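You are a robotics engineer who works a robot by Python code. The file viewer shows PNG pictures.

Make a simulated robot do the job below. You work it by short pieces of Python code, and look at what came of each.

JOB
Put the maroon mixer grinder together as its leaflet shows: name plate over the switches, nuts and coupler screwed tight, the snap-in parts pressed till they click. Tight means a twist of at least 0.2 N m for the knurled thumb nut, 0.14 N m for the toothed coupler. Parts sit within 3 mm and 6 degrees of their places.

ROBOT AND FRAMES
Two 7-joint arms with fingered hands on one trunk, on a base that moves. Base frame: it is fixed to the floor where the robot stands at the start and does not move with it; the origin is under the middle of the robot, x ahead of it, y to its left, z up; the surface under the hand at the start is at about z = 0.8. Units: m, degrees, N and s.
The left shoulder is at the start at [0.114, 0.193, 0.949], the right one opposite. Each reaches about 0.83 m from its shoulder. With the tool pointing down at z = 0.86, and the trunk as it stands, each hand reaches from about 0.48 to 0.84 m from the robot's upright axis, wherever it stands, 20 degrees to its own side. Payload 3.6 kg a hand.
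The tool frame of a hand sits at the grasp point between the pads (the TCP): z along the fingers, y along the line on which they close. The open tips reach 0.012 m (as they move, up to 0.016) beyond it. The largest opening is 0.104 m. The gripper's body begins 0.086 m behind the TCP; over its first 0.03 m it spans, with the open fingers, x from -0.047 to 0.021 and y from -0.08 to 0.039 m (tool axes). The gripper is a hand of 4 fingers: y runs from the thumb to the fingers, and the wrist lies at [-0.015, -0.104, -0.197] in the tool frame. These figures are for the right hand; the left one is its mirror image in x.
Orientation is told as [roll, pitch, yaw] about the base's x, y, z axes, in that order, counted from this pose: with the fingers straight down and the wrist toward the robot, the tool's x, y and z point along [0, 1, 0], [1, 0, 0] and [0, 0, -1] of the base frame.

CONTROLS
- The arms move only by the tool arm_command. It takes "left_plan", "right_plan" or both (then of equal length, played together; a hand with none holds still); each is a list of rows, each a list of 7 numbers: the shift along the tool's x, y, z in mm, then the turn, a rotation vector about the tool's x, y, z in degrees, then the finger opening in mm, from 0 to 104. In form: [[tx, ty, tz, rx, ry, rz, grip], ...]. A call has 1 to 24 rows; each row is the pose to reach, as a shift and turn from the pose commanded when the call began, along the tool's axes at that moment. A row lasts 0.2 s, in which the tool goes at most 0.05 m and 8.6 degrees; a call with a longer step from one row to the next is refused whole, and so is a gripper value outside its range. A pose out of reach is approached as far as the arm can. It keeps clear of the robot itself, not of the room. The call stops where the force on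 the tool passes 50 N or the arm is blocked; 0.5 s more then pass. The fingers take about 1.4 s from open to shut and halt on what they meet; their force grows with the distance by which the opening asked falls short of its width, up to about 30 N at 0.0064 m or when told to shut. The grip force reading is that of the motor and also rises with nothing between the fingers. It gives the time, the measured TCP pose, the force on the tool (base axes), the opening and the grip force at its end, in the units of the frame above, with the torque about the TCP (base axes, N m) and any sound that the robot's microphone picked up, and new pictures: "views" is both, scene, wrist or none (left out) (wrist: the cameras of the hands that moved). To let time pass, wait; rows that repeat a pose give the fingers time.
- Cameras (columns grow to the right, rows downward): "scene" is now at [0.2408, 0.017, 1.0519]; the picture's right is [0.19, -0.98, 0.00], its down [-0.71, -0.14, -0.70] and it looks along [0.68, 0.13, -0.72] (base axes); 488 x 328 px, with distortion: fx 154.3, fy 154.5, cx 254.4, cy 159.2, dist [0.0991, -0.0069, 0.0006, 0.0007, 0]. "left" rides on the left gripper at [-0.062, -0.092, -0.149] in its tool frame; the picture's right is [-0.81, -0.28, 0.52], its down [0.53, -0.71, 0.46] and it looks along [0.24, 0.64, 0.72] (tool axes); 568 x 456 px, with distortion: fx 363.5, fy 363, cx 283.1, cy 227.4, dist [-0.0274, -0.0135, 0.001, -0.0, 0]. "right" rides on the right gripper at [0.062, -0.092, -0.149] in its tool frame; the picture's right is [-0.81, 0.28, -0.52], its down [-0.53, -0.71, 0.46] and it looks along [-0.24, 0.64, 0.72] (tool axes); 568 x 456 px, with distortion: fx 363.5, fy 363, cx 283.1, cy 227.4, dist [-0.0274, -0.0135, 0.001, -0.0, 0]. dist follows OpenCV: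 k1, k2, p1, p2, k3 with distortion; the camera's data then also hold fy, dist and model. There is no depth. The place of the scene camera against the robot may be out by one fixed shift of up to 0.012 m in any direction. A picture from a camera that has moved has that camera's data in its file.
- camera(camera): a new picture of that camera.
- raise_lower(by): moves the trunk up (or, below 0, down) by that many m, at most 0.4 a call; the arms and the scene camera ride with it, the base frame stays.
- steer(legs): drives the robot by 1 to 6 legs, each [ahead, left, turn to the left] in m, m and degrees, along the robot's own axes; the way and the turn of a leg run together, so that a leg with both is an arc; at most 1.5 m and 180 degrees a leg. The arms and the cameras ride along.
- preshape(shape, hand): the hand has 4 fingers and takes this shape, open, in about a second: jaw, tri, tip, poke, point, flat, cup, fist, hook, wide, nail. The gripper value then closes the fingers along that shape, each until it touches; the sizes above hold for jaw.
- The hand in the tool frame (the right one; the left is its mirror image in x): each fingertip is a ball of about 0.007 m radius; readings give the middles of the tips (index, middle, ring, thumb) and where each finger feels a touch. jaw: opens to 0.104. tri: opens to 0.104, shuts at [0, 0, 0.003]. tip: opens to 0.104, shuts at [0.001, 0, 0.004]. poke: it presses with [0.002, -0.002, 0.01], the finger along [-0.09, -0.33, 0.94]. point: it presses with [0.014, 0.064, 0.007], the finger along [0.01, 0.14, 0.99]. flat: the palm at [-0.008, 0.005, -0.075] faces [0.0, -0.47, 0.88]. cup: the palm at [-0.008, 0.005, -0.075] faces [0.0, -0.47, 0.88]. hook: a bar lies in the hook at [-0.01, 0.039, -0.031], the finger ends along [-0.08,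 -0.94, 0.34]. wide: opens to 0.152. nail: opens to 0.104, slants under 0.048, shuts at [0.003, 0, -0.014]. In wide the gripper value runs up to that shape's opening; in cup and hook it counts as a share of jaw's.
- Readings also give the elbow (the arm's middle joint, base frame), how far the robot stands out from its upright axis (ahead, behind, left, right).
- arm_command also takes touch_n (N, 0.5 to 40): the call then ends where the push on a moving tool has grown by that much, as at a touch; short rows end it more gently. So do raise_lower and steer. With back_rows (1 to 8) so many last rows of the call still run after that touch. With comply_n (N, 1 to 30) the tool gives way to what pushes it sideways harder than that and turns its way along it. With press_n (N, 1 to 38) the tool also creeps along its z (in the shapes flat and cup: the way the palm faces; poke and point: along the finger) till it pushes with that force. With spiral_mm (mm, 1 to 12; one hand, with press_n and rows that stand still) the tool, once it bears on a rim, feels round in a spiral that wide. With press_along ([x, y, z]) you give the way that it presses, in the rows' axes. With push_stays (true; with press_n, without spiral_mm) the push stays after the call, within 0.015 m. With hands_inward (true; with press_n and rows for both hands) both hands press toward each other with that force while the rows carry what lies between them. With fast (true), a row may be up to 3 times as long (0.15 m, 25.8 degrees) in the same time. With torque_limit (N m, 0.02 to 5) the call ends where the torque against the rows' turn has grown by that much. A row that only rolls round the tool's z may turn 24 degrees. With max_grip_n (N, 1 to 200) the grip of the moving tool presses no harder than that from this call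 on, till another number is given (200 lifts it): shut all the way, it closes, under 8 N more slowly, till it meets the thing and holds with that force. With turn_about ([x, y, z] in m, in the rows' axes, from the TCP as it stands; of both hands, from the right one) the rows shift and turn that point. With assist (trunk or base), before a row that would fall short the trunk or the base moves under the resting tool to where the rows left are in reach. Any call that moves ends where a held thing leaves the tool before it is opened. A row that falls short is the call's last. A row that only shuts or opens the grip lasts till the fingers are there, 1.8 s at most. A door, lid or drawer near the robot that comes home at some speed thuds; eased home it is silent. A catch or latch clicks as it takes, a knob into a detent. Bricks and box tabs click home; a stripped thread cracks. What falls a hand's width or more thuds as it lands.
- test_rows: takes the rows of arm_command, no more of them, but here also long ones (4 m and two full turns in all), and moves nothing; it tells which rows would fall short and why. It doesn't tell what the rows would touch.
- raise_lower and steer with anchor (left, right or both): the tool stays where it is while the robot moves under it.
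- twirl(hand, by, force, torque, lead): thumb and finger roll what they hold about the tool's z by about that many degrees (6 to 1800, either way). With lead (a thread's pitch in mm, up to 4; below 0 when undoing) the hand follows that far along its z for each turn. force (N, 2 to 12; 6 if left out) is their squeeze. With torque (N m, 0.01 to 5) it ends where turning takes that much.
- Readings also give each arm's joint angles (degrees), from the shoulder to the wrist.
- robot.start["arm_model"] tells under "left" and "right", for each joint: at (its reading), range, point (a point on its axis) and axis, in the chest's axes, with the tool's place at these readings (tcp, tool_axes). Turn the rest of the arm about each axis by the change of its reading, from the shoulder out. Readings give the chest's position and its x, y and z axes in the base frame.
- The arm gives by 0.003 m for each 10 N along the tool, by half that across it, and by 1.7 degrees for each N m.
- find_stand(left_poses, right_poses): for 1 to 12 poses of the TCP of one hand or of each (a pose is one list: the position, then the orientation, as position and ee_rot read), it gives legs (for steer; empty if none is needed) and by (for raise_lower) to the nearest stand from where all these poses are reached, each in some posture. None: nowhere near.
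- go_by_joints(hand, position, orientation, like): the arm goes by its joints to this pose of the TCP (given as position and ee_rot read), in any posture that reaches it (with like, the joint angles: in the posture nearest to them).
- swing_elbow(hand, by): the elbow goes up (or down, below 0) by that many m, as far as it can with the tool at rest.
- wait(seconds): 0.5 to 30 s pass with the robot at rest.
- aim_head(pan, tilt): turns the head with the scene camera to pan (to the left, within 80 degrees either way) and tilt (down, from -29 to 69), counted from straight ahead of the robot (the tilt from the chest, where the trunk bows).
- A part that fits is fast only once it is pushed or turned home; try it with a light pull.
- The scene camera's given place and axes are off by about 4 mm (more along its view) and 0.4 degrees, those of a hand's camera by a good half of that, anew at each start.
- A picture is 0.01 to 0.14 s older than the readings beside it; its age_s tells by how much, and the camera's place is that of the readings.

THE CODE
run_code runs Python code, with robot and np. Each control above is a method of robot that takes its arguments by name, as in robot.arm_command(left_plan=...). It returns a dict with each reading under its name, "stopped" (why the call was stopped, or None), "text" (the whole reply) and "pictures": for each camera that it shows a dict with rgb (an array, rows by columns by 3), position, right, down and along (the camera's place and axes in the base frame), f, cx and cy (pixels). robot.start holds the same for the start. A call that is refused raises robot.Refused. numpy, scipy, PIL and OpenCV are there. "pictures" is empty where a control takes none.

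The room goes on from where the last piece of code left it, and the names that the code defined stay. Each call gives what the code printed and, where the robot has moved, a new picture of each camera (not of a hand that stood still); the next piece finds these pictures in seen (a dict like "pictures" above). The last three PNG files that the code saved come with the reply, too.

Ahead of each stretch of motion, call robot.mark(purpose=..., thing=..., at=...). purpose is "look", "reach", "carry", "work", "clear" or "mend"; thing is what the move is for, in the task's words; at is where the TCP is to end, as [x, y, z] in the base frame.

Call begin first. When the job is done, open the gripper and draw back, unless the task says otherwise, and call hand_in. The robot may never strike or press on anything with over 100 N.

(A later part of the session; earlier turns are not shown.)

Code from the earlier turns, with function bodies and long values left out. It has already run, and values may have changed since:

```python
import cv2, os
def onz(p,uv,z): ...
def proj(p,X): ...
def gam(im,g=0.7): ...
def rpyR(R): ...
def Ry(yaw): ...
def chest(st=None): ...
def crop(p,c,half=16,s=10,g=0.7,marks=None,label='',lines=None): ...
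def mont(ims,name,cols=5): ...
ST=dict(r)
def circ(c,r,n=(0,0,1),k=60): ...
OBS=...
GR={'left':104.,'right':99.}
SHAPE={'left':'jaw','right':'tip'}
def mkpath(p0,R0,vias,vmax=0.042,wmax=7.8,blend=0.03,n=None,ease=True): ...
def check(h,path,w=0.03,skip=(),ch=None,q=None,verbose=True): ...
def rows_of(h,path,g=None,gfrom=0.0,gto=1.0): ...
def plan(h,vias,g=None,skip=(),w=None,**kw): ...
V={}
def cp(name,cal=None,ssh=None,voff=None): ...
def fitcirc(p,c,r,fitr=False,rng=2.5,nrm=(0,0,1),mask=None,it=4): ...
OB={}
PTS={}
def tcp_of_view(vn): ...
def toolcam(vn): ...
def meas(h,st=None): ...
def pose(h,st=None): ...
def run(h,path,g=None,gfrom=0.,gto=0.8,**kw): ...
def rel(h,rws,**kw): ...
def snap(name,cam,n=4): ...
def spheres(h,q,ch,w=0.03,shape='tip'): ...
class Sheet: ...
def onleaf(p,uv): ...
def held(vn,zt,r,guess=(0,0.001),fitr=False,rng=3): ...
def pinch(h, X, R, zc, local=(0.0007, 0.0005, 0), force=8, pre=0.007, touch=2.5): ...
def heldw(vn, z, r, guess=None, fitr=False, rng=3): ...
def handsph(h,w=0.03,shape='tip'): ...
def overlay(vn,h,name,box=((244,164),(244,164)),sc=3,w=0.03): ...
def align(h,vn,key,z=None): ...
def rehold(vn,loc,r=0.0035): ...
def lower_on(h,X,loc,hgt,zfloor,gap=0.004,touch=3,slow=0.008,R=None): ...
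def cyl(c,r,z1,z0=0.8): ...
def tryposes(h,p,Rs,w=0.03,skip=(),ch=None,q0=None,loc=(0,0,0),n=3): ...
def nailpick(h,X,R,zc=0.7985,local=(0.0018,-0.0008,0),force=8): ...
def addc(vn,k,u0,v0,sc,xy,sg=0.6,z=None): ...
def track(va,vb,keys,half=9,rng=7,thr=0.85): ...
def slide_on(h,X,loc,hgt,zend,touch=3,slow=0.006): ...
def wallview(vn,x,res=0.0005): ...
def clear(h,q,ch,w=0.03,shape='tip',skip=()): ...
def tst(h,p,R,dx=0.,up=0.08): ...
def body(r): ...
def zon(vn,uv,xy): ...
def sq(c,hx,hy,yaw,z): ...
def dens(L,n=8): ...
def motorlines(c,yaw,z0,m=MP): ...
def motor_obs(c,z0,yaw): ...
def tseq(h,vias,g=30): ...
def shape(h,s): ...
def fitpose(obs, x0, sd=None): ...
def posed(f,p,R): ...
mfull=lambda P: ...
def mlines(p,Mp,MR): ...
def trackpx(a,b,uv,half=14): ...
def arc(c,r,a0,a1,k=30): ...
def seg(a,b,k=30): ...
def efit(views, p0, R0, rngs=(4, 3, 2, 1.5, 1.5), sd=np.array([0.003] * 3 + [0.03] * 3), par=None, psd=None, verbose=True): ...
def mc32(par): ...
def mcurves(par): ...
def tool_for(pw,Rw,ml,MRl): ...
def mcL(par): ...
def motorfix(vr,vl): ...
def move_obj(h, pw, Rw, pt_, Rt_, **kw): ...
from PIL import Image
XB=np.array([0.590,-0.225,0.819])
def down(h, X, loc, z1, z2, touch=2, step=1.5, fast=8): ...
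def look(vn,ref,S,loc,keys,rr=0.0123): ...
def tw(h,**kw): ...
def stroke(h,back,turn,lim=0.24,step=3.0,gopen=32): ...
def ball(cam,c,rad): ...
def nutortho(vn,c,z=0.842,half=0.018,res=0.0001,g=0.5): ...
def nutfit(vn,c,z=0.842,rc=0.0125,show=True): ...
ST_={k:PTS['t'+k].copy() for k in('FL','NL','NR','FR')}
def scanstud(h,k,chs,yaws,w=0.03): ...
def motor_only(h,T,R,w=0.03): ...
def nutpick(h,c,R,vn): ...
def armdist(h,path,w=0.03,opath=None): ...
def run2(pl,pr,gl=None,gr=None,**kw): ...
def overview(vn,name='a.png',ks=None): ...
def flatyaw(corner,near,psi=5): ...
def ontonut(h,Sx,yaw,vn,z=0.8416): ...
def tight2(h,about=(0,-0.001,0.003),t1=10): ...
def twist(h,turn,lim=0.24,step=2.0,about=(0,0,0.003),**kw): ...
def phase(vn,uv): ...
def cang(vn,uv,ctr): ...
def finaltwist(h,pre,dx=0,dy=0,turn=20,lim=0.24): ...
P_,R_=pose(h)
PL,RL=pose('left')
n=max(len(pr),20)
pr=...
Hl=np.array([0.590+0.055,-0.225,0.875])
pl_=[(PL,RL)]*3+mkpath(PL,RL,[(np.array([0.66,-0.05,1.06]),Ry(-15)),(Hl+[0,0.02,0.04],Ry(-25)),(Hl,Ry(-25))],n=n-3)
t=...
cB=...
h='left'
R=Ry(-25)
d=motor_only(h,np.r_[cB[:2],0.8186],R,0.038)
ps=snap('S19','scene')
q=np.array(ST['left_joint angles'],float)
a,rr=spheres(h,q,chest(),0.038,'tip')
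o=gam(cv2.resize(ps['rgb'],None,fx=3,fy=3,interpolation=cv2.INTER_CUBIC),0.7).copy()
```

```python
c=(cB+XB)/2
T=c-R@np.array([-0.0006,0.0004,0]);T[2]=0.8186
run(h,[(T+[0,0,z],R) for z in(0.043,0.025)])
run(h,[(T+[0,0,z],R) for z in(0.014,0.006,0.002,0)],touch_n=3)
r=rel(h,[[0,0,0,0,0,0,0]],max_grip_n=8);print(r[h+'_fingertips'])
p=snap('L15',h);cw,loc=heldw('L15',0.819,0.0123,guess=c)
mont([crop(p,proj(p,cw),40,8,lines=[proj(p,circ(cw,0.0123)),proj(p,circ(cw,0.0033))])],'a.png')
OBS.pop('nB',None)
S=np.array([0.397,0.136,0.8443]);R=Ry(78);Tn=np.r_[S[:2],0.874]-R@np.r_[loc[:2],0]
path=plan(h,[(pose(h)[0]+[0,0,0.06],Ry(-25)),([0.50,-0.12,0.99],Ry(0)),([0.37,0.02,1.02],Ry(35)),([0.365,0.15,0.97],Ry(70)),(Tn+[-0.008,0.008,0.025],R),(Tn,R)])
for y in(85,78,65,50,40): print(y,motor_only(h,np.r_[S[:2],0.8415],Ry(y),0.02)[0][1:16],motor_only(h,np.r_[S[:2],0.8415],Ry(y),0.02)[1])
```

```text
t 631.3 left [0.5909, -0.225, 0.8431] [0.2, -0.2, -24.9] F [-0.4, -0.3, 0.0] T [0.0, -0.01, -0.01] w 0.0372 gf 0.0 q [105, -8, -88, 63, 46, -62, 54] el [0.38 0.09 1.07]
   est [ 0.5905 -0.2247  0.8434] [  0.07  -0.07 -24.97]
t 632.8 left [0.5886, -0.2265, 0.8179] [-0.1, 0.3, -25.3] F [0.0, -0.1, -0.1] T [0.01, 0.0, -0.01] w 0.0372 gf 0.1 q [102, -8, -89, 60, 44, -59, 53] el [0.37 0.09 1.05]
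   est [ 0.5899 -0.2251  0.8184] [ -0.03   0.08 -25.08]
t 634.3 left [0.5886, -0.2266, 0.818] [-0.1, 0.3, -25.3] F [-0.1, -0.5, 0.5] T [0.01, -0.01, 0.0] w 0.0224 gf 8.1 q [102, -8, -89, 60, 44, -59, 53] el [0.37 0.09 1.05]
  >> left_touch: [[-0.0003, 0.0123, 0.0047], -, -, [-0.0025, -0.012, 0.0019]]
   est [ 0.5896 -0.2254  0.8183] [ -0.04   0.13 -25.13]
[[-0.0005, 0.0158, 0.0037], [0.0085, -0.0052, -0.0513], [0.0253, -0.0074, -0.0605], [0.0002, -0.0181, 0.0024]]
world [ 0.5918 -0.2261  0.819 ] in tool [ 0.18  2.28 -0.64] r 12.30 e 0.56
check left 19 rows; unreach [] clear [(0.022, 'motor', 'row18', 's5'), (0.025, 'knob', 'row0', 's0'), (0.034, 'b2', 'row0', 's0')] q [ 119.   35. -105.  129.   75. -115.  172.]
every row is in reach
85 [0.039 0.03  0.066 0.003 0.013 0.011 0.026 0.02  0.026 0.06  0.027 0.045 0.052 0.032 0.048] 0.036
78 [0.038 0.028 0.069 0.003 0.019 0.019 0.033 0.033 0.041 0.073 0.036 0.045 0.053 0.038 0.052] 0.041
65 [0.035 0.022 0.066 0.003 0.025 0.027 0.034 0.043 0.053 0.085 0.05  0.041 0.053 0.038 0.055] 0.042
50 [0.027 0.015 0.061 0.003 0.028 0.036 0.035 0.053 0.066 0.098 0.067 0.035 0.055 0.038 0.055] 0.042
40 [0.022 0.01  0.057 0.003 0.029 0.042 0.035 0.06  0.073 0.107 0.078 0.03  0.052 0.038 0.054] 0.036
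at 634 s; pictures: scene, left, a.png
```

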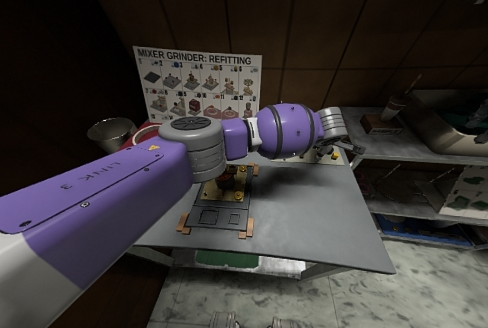

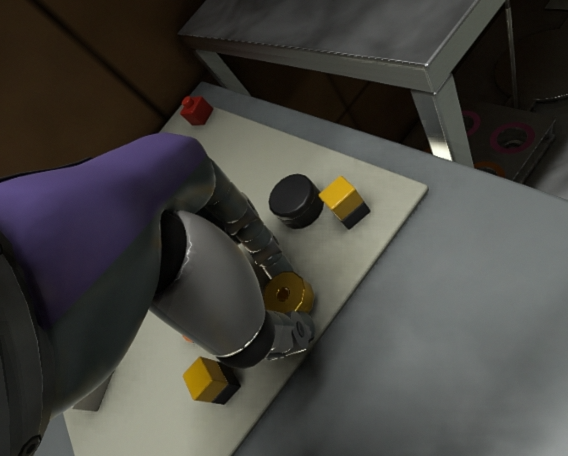

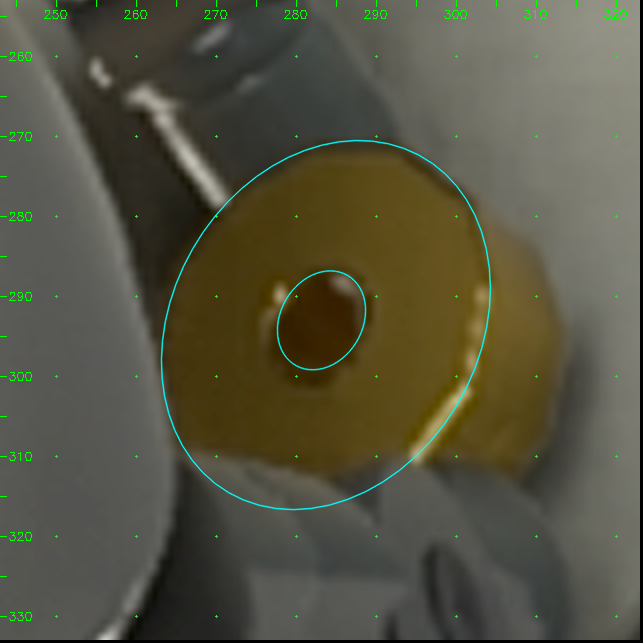

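```python
R=Ry(72);Tn=np.r_[S[:2],0.876]-R@np.array([-0.0005,0.0005,0])
robot.mark(purpose='carry',thing='knurled thumb nut',at=[0.397,0.137,0.846])
path=plan(h,[(pose(h)[0]+[0,0,0.06],Ry(-25)),([0.50,-0.12,0.98],Ry(0)),([0.375,0.02,1.01],Ry(35)),([0.368,0.145,0.96],Ry(65)),(Tn+[-0.008,0.008,0.025],R),(Tn,R)])
r=run(h,path)
p=snap('L16',h);overview('L16')
tc=toolcam('L16');c3,r3,e=fitcirc(tc,loc,0.0123,False);print(c3*1000,e)
mont([crop(p,(298,305),40,10,g=0.5,lines=[proj(tc,circ(c3,0.0123)),proj(tc,circ(c3,0.0033)),proj(p,circ(S,0.0022)),proj(p,circ(np.r_[S[:2],0.828],0.0045))]),crop(p,(298,305),40,10,g=0.5)],'b.png')
```

```text
check left 18 rows; unreach [] clear [(0.025, 'knob', 'row0', 's0'), (0.027, 'motor', 'row17', 's4'), (0.034, 'b2', 'row0', 's0')] q [ 124.   35. -111.  131.   74. -110.  169.]
every row is in reach
t 638.3 left [0.3959, 0.1339, 0.8765] [0.1, 0.2, 72.0] F [-0.2, 0.7, -0.6] T [-0.01, -0.01, 0.03] w 0.0215 gf 8.0 q [136, 30, -123, 131, 79, -99, 172] el [0.36 0.3  1.21]
  >> left_touch: [[0.0, 0.0115, 0.005], -, -, [-0.0003, -0.0118, 0.0027]]
   est [0.396  0.1343 0.8764] [ 0.09  0.17 72.  ]
[ 0.2783  2.4767 -0.6399] 0.5118543715021464
at 638 s; pictures: scene, left, a.png, b.png
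```

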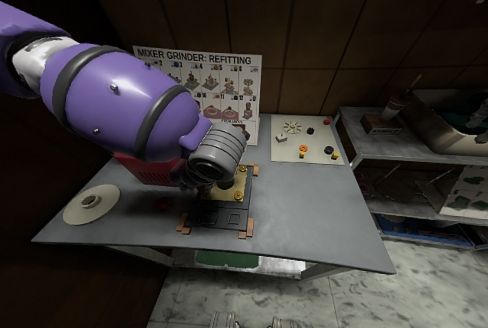

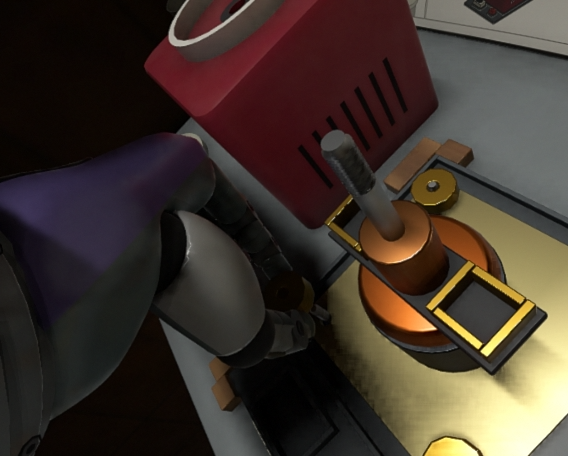

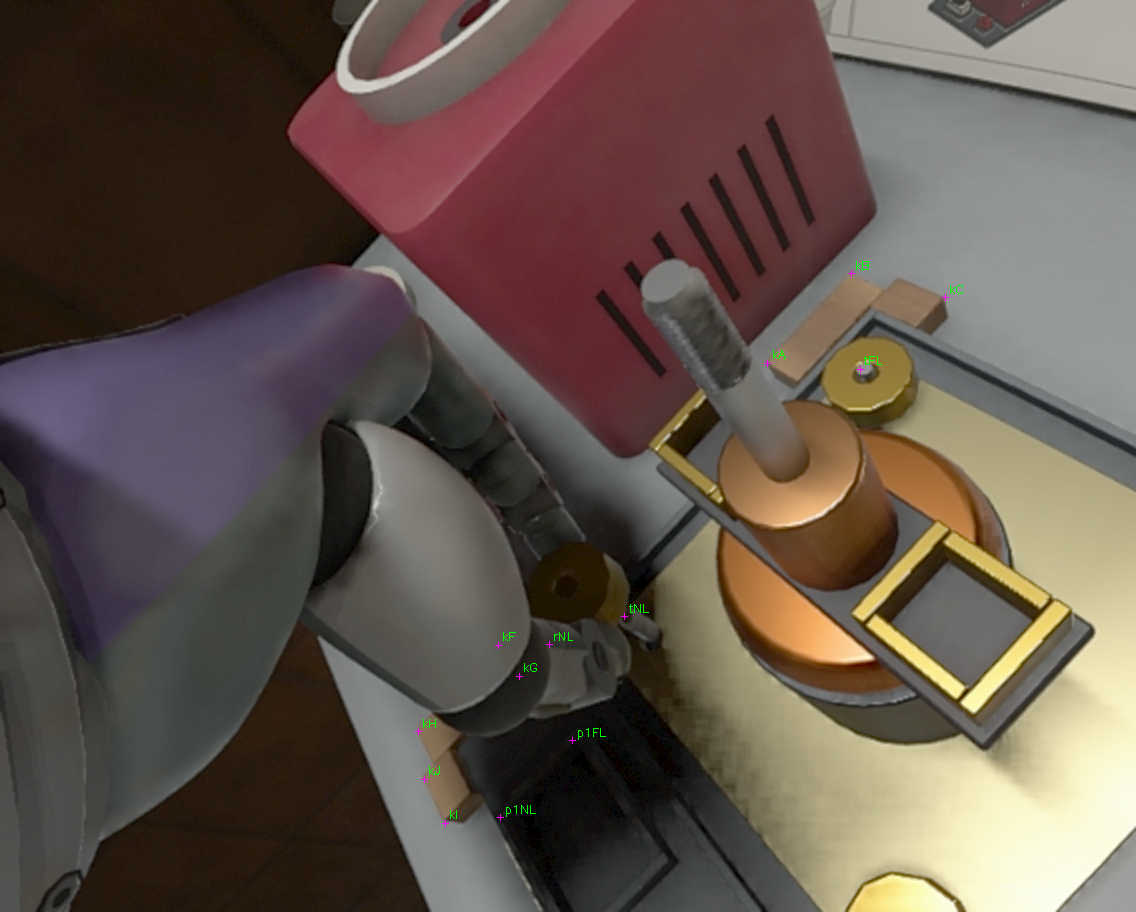

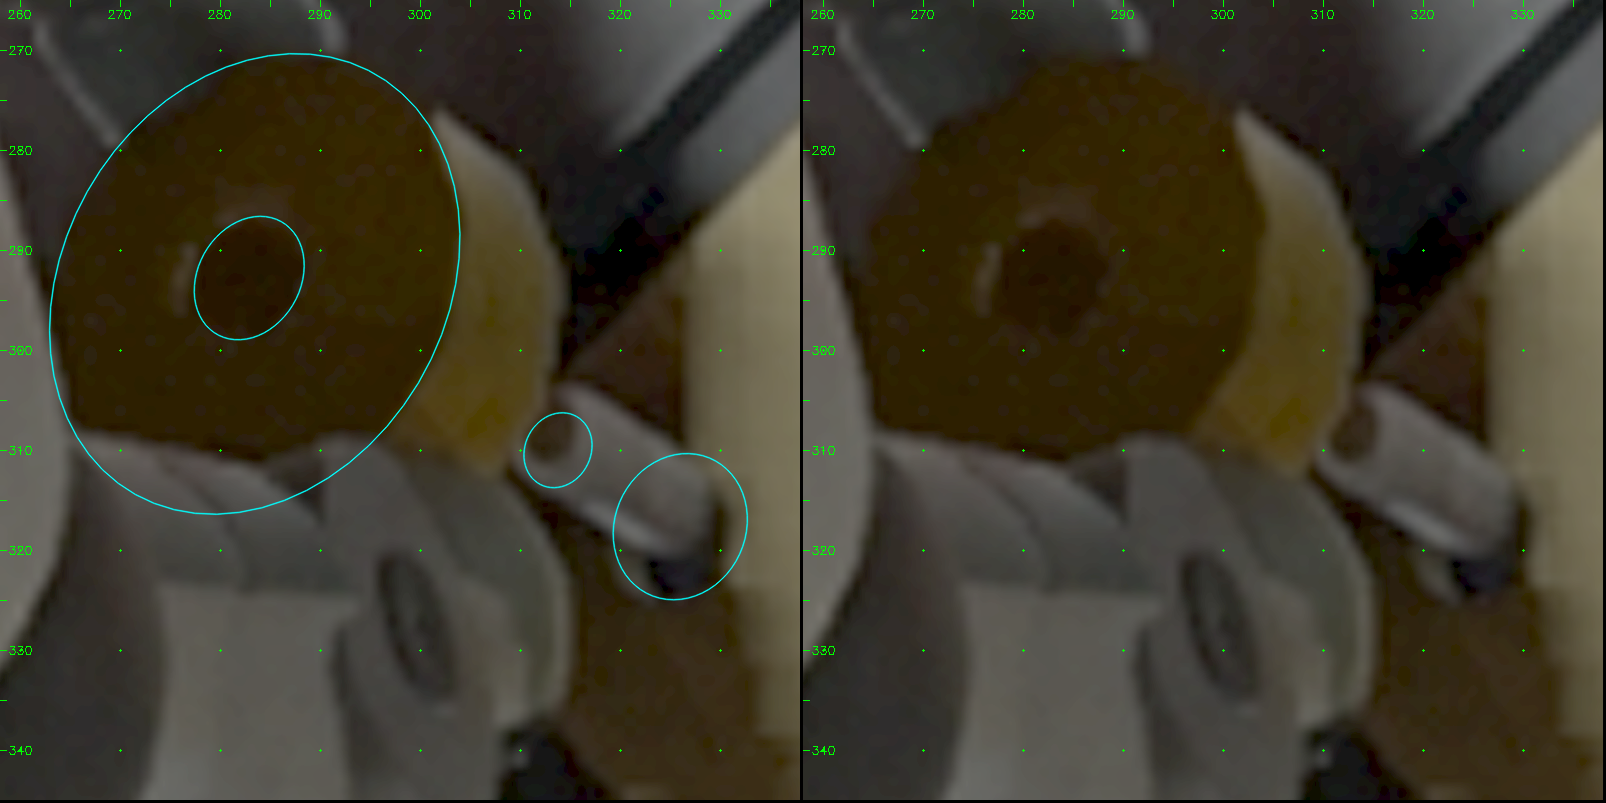

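```python
sh=Sheet([('L16',k,PTS[k]) for k in('kA','kB','kC','kH','kI','kJ')],half=10,sc=12,cols=6,name='b.png')
Sx=onz(p,np.array((313.0,308.3)),0.8443);print(Sx)
loc=np.array([0.00025,0.0022,-0.0006])
P_,R_=pose(h);T=np.r_[Sx[:2],0.8615]-R@np.r_[loc[:2],0]
r=run(h,[(T+[0,0,z],R) for z in(0.008,0.002,0)],touch_n=2)
p=snap('L17',h)
mont([crop(p,(298,305),40,10,g=0.45,lines=[proj(p,circ(Sx,0.0022)),proj(p,circ(np.r_[Sx[:2],0.828],0.003))]),crop(p,(298,305),40,10,g=0.45)],'a.png')
for k in('kA','kB','kC','kH','kI','kJ'): OB[('L16',k)]=(proj(cp('L16'),PTS[k]),0.5)
track('L16','L17',['kA','kB','kC','kH','kI','kJ'],half=8,rng=6)
P_,R_=pose(h);print('stud in tool',(R_.T@(Sx-P_)*1000).round(2))
for k in('kA','kB','kC','kH','kI','kJ'): OB.pop(('L16',k),None);OB.pop(('L17',k),None)
```

```text
[0.3973 0.1371 0.8443]
t 639.5 left [0.3976, 0.1359, 0.8606] [-0.3, 0.0, 72.1] F [0.2, -0.2, 0.8] T [-0.01, 0.02, -0.02] w 0.0202 gf 7.8 q [132, 30, -123, 130, 76, -99, 172] el [0.36 0.3  1.19]
  >> left_touch: [[-0.0005, 0.0116, 0.0041], -, -, [-0.0013, -0.0122, 0.0033]]
   est [0.3971 0.1352 0.8612] [-0.1  -0.   72.03]
tracked [('kA', [-1.0, -1.2], 0.86), ('kB', [0.0, -0.5], 0.99), ('kC', [0.0, -0.5], 0.99), ('kH', [-1.2, -0.2], 0.99), ('kI', [-1.0, 0.0], 0.99), ('kJ', [-1.0, -0.2], 0.99)]
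off [ 0.02  0.3  -0.72] [-0.07 -0.04  0.04] res px 0.67
stud in tool [ 0.6   1.68 16.  ]
at 639 s; pictures: scene, left, b.png, a.png
```

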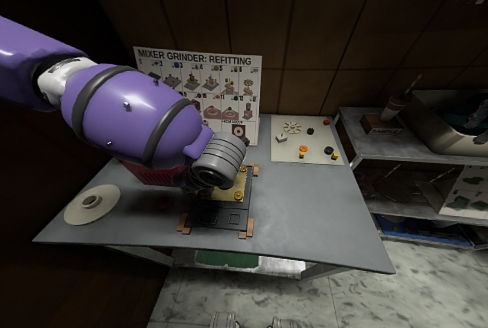

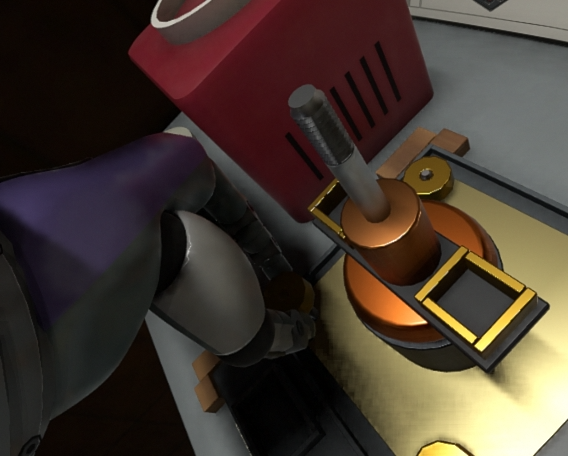

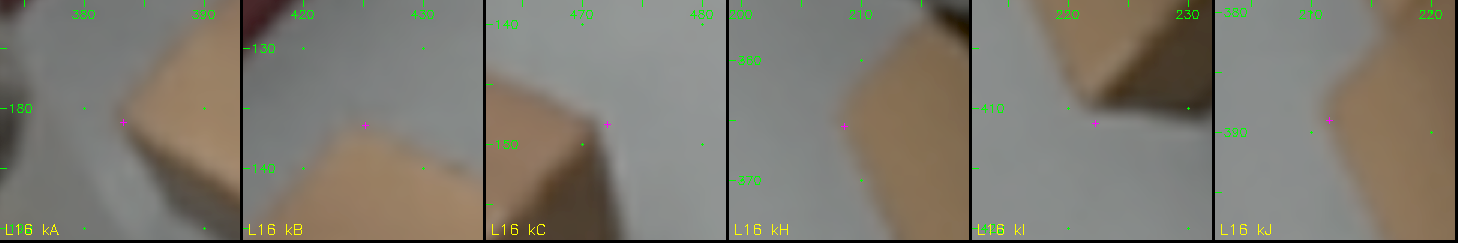

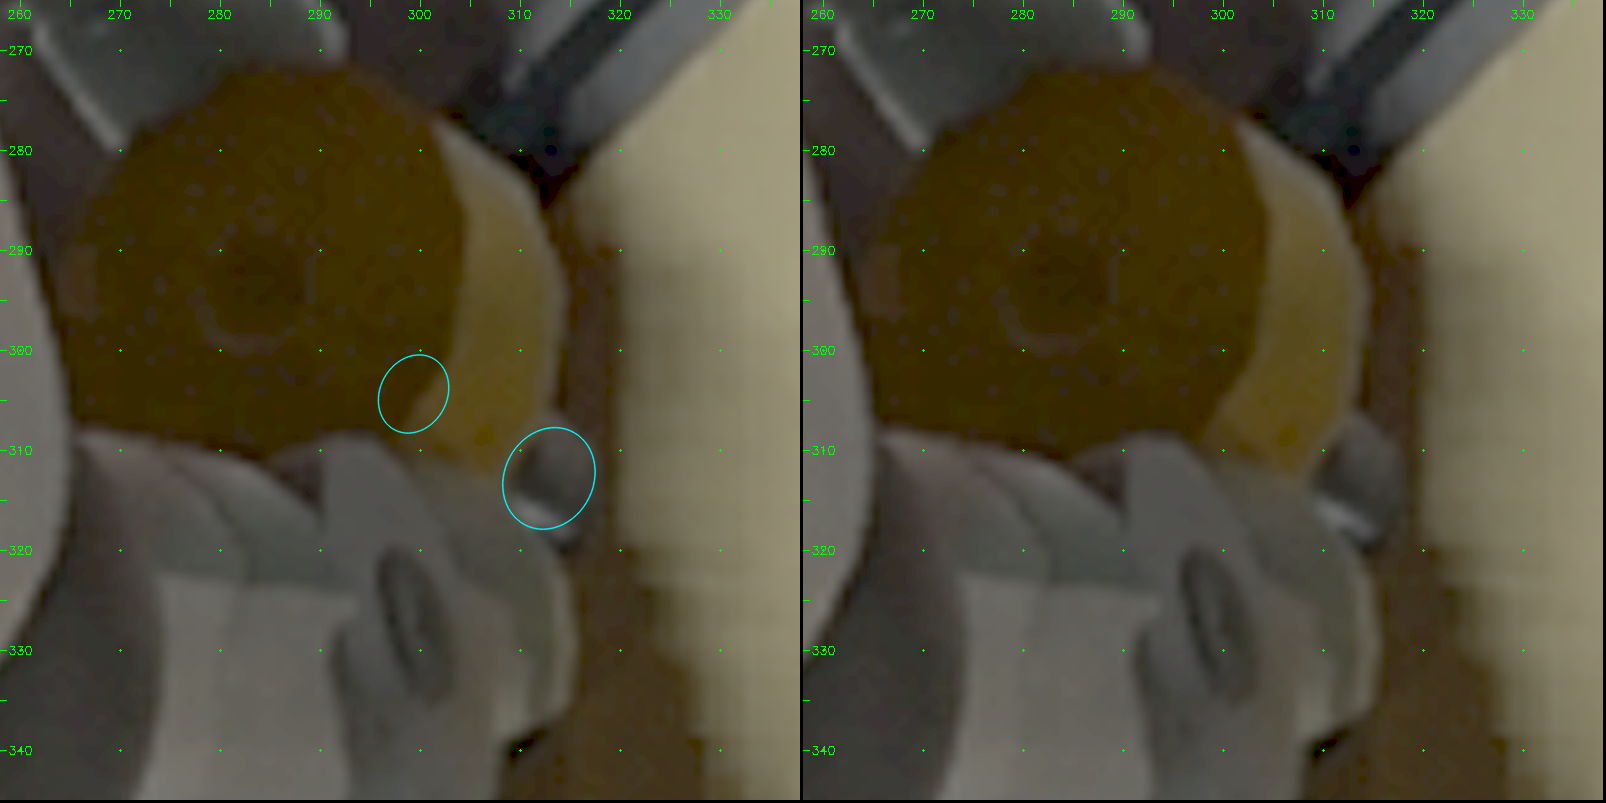

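```python
g=GR[h]
r=rel(h,[[0.3,-0.3,0,0,0,0,g]]*19,press_n=2.5)
p=snap('L18',h)
mont([crop(p,(290,298),40,10,g=0.45,lines=[proj(p,circ(Sx,0.0022))])],'a.png')
```

```text
t 643.5 left [0.3965, 0.1363, 0.8473] [-0.4, 0.0, 72.0] F [0.1, 0.4, 1.6] T [0.02, 0.0, 0.0] w 0.0194 gf 7.8 q [130, 29, -124, 129, 73, -98, 173] el [0.37 0.3  1.18]
  >> left_touch: [[-0.0012, 0.0126, 0.0028], -, -, [-0.0016, -0.0123, 0.0024]]
   est [0.3965 0.1363 0.8473] [-0.4  0.  72. ]
at 643 s; pictures: scene, left, a.png
```

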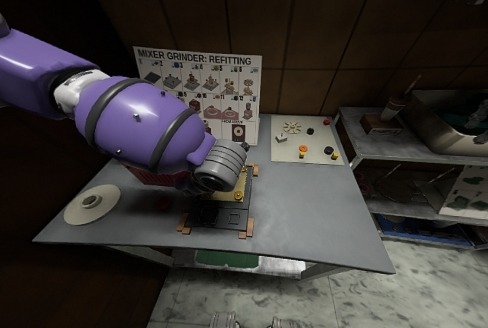

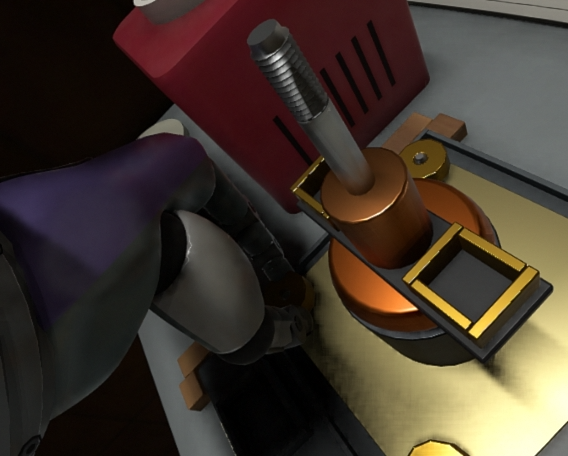

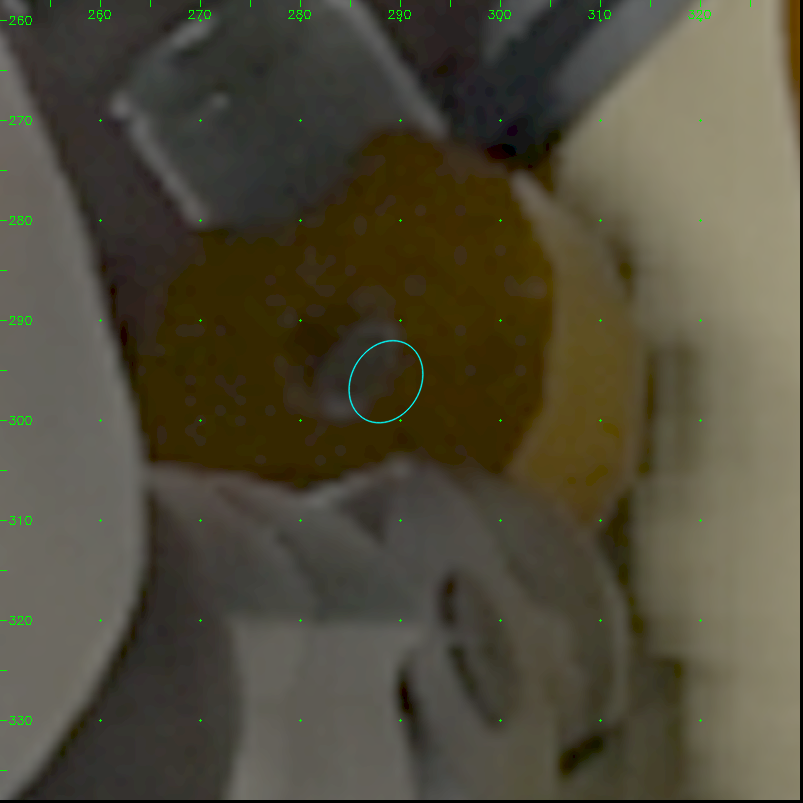

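```python
robot.mark(purpose='work',thing='knurled thumb nut',at=[0.397,0.137,0.842])
r=tw(h,by=1040,force=6,lead=1.2)
p=snap('L19',h)
mont([crop(p,(285,296),40,10,g=0.45,marks=[proj(tc,np.array([0.0,0.0015,-0.002]))])],'a.png')
```

```text
t 702.8 left [0.3978, 0.1369, 0.8415] [-0.3, -0.1, 72.0] F [0.3, -0.1, -0.5] T [0.03, 0.0, -0.01] w 0.029 gf 0.0 q [128, 30, -122, 129, 72, -101, 173] el [0.36 0.3  1.17]
  >> fingers rolled: 1033.0
  >> strokes: 30
[[-0.0015, 0.0181, 0.003], [0.0073, -0.0025, -0.0509], [0.0252, -0.006, -0.0598], [0.0005, -0.02, 0.0013]]
at 703 s; pictures: scene, left, a.png
```

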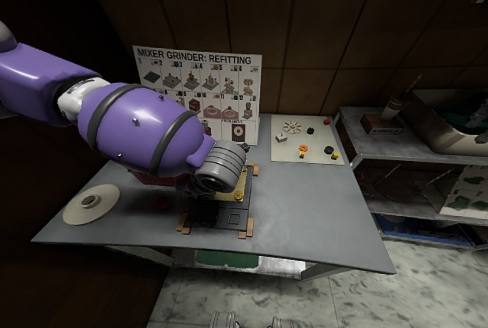

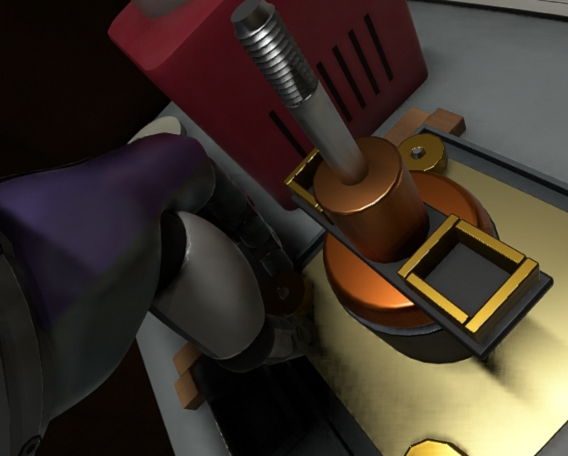

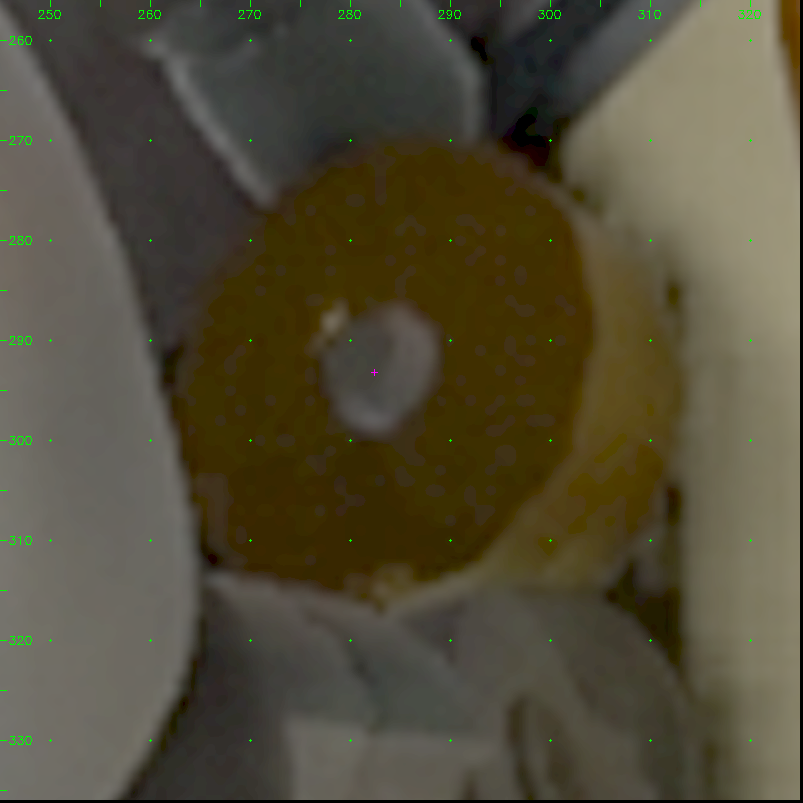

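```python
r=tw(h,by=500,force=9)
p=snap('L20',h)
mont([crop(p,(285,296),40,10,g=0.45,marks=[proj(tc,np.array([0.0,0.0015,-0.0027]))])],'a.png')
print(phase('L20',(281.3,291.7)))
```

```text
STOP: it turns too hard, or the strokes slip, at about 0.68 N m
t 725.1 left [0.3975, 0.1371, 0.8419] [-0.3, -0.1, 72.0] F [0.6, 0.0, 0.7] T [0.03, -0.01, 0.02] w 0.0182 gf 0.0 q [128, 30, -122, 129, 72, -101, 173] el [0.36 0.3  1.17]
  >> left_touch: [[-0.0058, 0.0114, 0.0039], -, -, -]
  >> fingers rolled: 404.0
  >> strokes: 10
  >> stopped: it turns too hard, or the strokes slip, at about 0.68 N m
[[-0.0064, 0.0166, 0.0054], [0.0077, -0.0037, -0.0493], [0.0258, -0.0064, -0.058], [0.0064, -0.0181, 0.0034]]
L20 angle 6 [ 0.44 -0.29  0.18] [np.float64(1.133), np.float64(1.18), np.float64(1.196), np.float64(1.196), np.float64(1.173), np.float64(1.128), np.float64(1.12), np.float64(1.109), np.float64(1.12), np.float64(1.121)]
(array([0.3975, 0.1389, 0.8443]), 6, np.float64(72.00720476044155), np.float64(8.992795239558447))
at 725 s; pictures: scene, left, a.png
```

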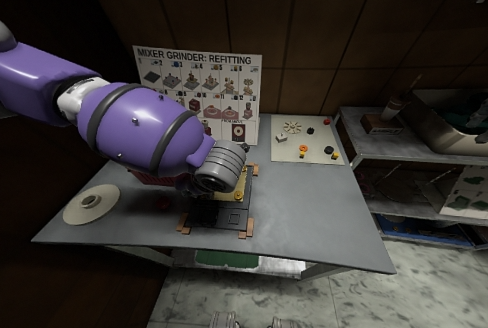

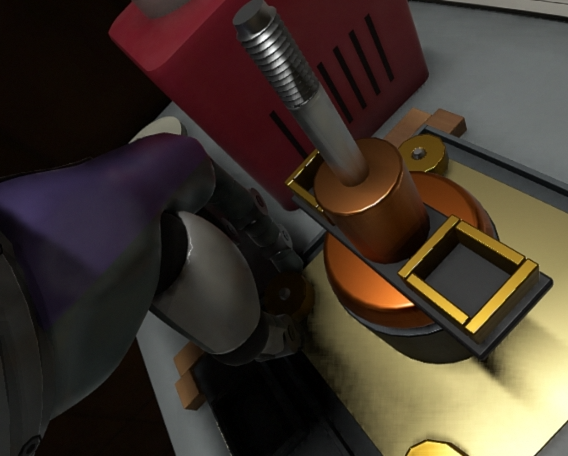

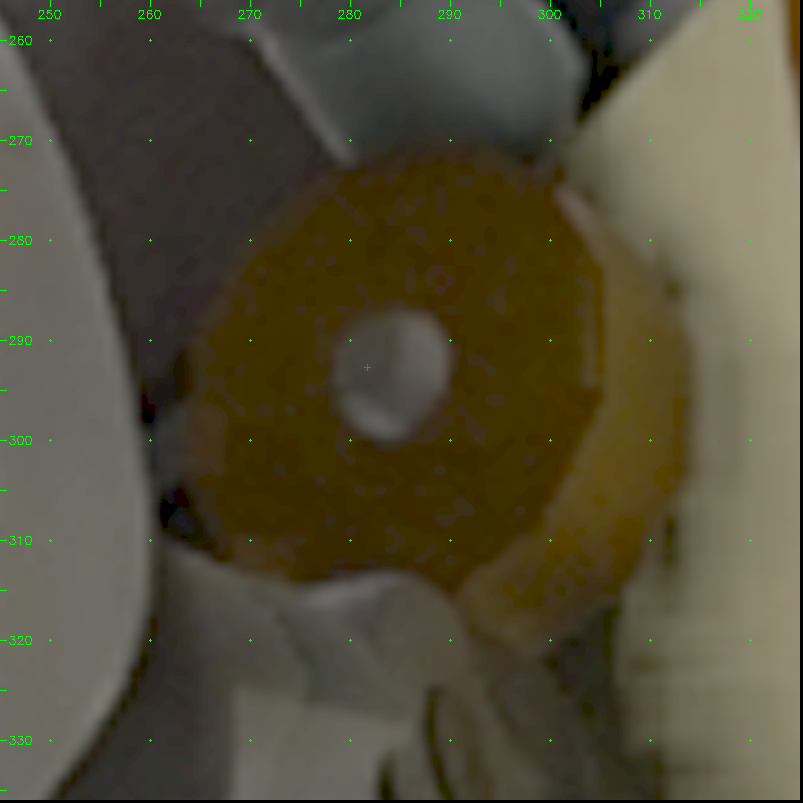

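```python
rel(h,[[0,0,0,0,0,0,29]])
r=rel(h,[[0,0,0,0,0,0,0]],max_grip_n=16);print(r[h+'_fingertips'][0],r[h+'_fingertips'][3])
r=twist(h,26,0.22,6.5,about=(0.0,0.0,0.003),max_grip_n=25)
p=snap('L21',h)
mont([crop(p,(285,296),40,10,g=0.45,marks=[proj(tc,np.array([0.0,0.0015,-0.0027]))])],'a.png')
```

```text
t 725.9 left [0.3977, 0.1369, 0.8416] [-0.3, -0.1, 72.0] F [-0.1, 0.8, 0.2] T [0.01, 0.02, 0.02] w 0.0251 gf 0.1 q [128, 30, -122, 129, 72, -101, 173] el [0.36 0.3  1.17]
   est [0.3972 0.1367 0.8418] [-0.3  -0.07 72.  ]
t 726.8 left [0.3966, 0.1359, 0.8424] [-0.3, -0.1, 72.0] F [-0.8, 0.7, -0.1] T [0.01, 0.0, 0.03] w 0.0126 gf 16.3 q [128, 30, -122, 129, 72, -101, 173] el [0.36 0.3  1.17]
  >> left_touch: [[-0.0006, 0.0111, 0.0041], -, -, [0.0, -0.0119, 0.0028]]
   est [0.397  0.1365 0.842 ] [-0.3  -0.08 72.  ]
[-0.0007, 0.0127, 0.0042] [-0.0002, -0.0143, 0.0032]
t 728.3 left [0.3946, 0.137, 0.8412] [0.0, -0.2, 46.0] F [1.2, 5.7, 0.8] T [0.12, 0.0, 0.1] w 0.0083 gf 25.6 q [131, 35, -127, 139, 54, -96, 154] el [0.35 0.32 1.17]
  >> left_touch: [[-0.0005, 0.0132, 0.0052], -, -, [-0.0056, -0.0101, 0.0023]]
   est [0.3964 0.1366 0.8418] [-0.19 -0.12 46.  ]
[0.0, 0.0135, 0.0052] [-0.007, -0.0118, 0.0017]
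at 728 s; pictures: scene, left, a.png
```

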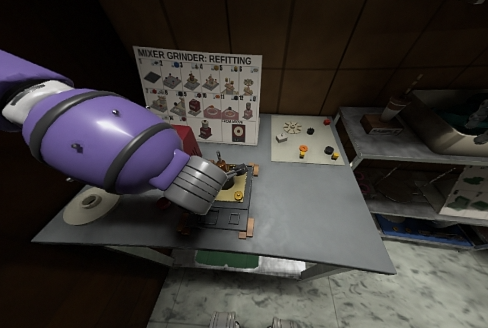

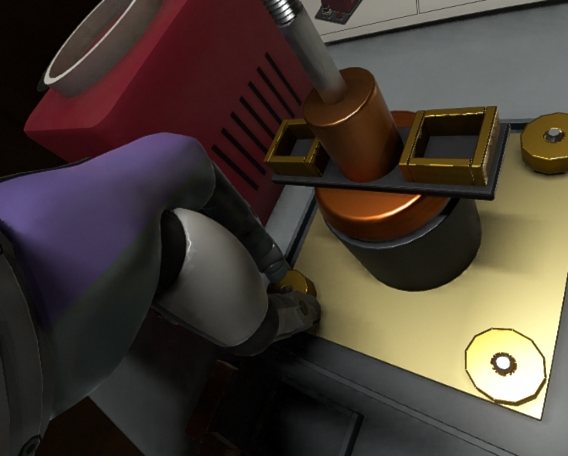

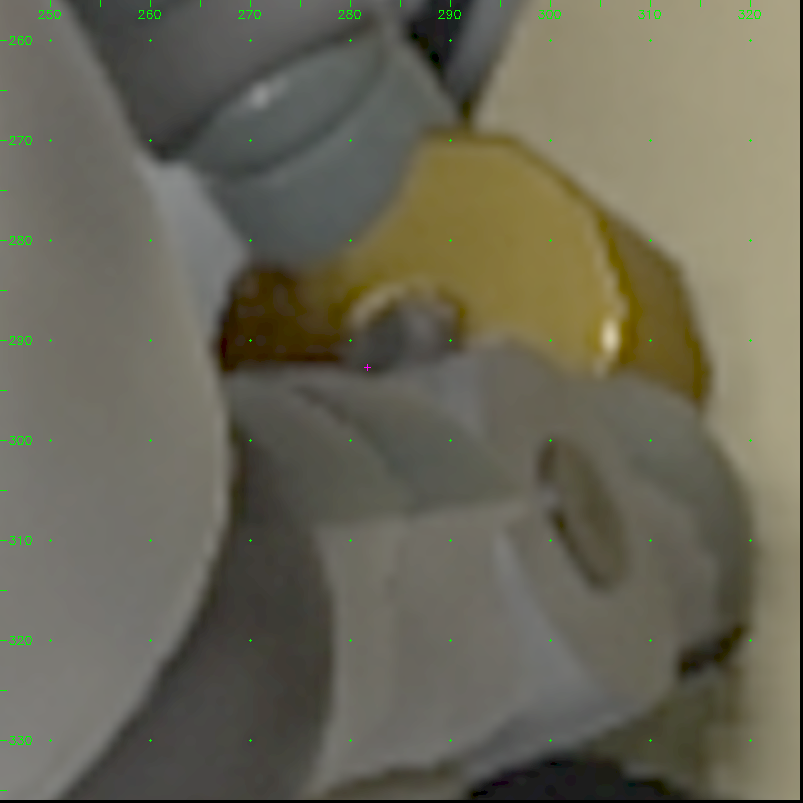

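```python
r=rel(h,[[0,0,0,0,0,0,31],[0,0,0,0,0,0,31],[0,0,0,0,0,-4,31],[0,0,0,0,0,-8,31]])
p=snap('L22',h)
mont([crop(p,(285,296),40,10,g=0.55,marks=[proj(tc,np.array([0.0,0.0015,-0.0027]))])],'a.png')
```

```text
t 730.8 left [0.3962, 0.1364, 0.8417] [-0.1, -0.1, 53.9] F [-0.4, 0.0, 0.1] T [-0.03, -0.01, 0.02] w 0.031 gf 0.1 q [129, 34, -124, 136, 60, -99, 160] el [0.35 0.31 1.17]
   est [0.3961 0.1367 0.8418] [-0.14 -0.1  53.97]
at 731 s; pictures: scene, left, a.png
```

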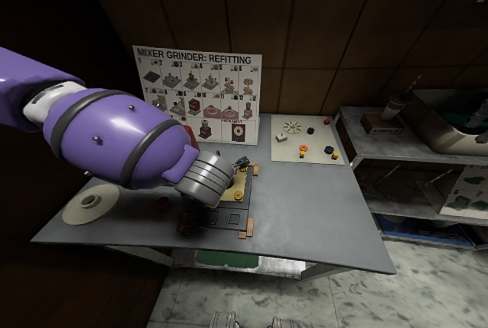

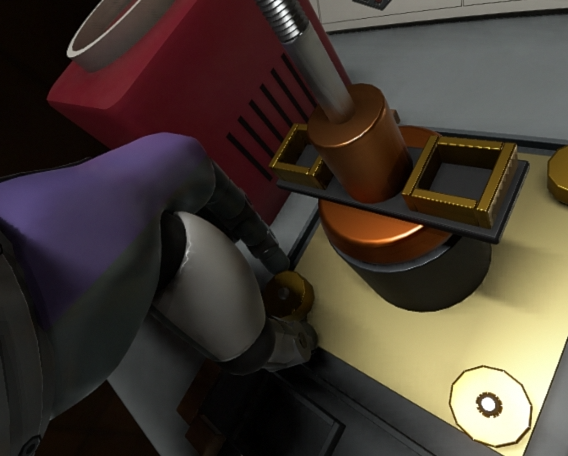

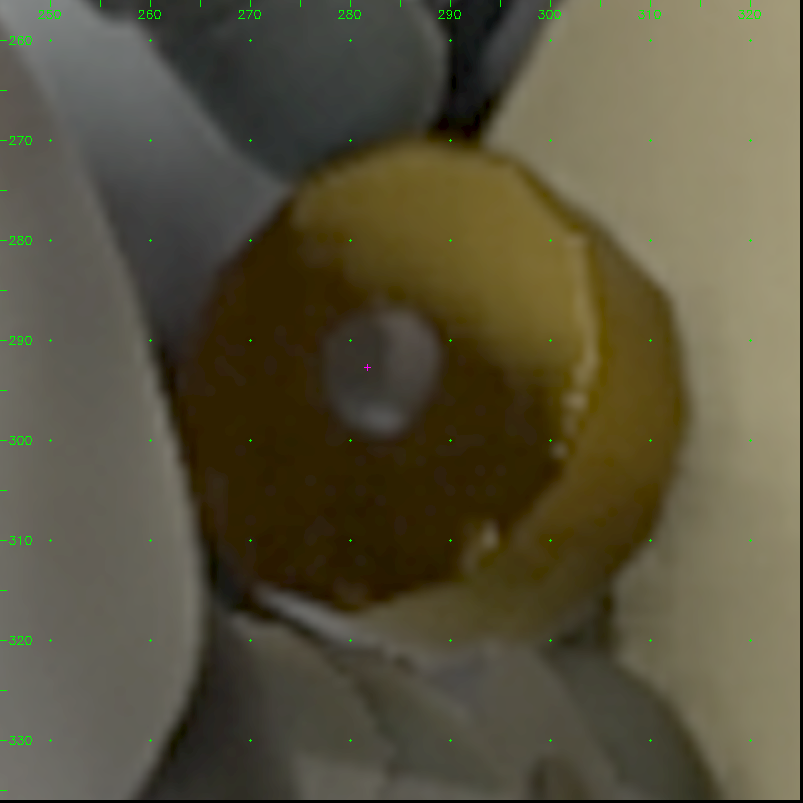

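```python
import inspect
print(phase('L22',(281,292)))
```

```text
L22 angle 27 [0.23 0.39 0.36] [np.float64(1.773), np.float64(1.745), np.float64(1.741), np.float64(1.71), np.float64(1.69), np.float64(1.698), np.float64(1.668), np.float64(1.769), np.float64(1.796), np.float64(1.817)]
(array([0.3972, 0.1387, 0.8443]), 27, np.float64(53.94872748682274), np.float64(-11.94872748682274))
at 731 s; pictures: none, as the robot has not moved
```

```python
p,R=pose('left'); print(p, rpyR(R), meas('left')[0], rpyR(meas('left')[1]), ST['left_joint angles'])
print(OBS.keys())
```

```text
[0.3961 0.1367 0.8417] [-0.1227 -0.1091 53.9487] [0.3962 0.1364 0.8417] [-0.1 -0.1 53.9] [128.6, 33.8, -124.4, 135.8, 59.5, -99.2, 159.7]
dict_keys(['wall', 'lwall', 'leaflet', 'housing', 'jar', 'motor', 'side', 'cup', 'shelf', 'knob', 'coup', 'fan', 'red', 'b1', 'b2', 'wa', 'sw', 'table', 'nFR', 'nFL', 'nNR'])
at 731 s; pictures: none, as the robot has not moved
```

```python
for y in (54,46,40,36,32):
    print(y, motor_only('left',p,Ry(y),0.024))
c=np.array([0.3972,0.1387,0.8443])
ims=[crop(cp(v),proj(cp(v),c[None])[0],60,5,label=v) for v in ('L19','L20','L21','L22') if v in V]
mont(ims,'a.png',2)
Image.fromarray(cp('L22')['rgb']).resize((1136,912)).save('b.png')
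for v in ('L19','L20','L21','L22'):
    if v in V: print(v,rpyR(tcp_of_view(v)[1]),V[v]['st']['time_s'])
```

```text
54 (array([0.003, 0.03 , 0.017, 0.063, 0.003, 0.029, 0.034, 0.035, 0.052, 0.063, 0.096, 0.062, 0.038, 0.055, 0.039, 0.056, 0.264, 0.218, 0.159, 0.127,
       0.106, 0.098, 0.288, 0.269, 0.26 , 0.087, 0.146]), np.float64(0.043))
46 (array([0.003, 0.026, 0.014, 0.06 , 0.003, 0.029, 0.039, 0.035, 0.057, 0.069, 0.103, 0.071, 0.034, 0.055, 0.039, 0.056, 0.274, 0.228, 0.17 , 0.137,
       0.116, 0.106, 0.292, 0.275, 0.268, 0.094, 0.153]), np.float64(0.04))
40 (array([0.003, 0.023, 0.011, 0.058, 0.004, 0.03 , 0.043, 0.035, 0.061, 0.074, 0.107, 0.078, 0.031, 0.053, 0.039, 0.055, 0.283, 0.237, 0.178, 0.145,
       0.123, 0.113, 0.296, 0.28 , 0.275, 0.098, 0.157]), np.float64(0.036))
36 (array([0.003, 0.021, 0.009, 0.056, 0.004, 0.03 , 0.045, 0.035, 0.063, 0.077, 0.11 , 0.083, 0.029, 0.051, 0.039, 0.055, 0.289, 0.243, 0.184, 0.151,
       0.129, 0.117, 0.298, 0.284, 0.28 , 0.102, 0.16 ]), np.float64(0.034))
32 (array([0.003, 0.019, 0.008, 0.054, 0.004, 0.031, 0.047, 0.035, 0.065, 0.079, 0.113, 0.088, 0.028, 0.049, 0.039, 0.054, 0.296, 0.25 , 0.191, 0.157,
       0.134, 0.122, 0.301, 0.288, 0.286, 0.105, 0.163]), np.float64(0.032))
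L19 [-0.293  -0.0554 72.002 ] 702.8
L20 [-0.2947 -0.0568 72.0072] 725.1
L21 [-0.1422 -0.1246 45.9878] 728.3
L22 [-0.1227 -0.1091 53.9487] 730.8
at 731 s; pictures: a.png, b.png
```

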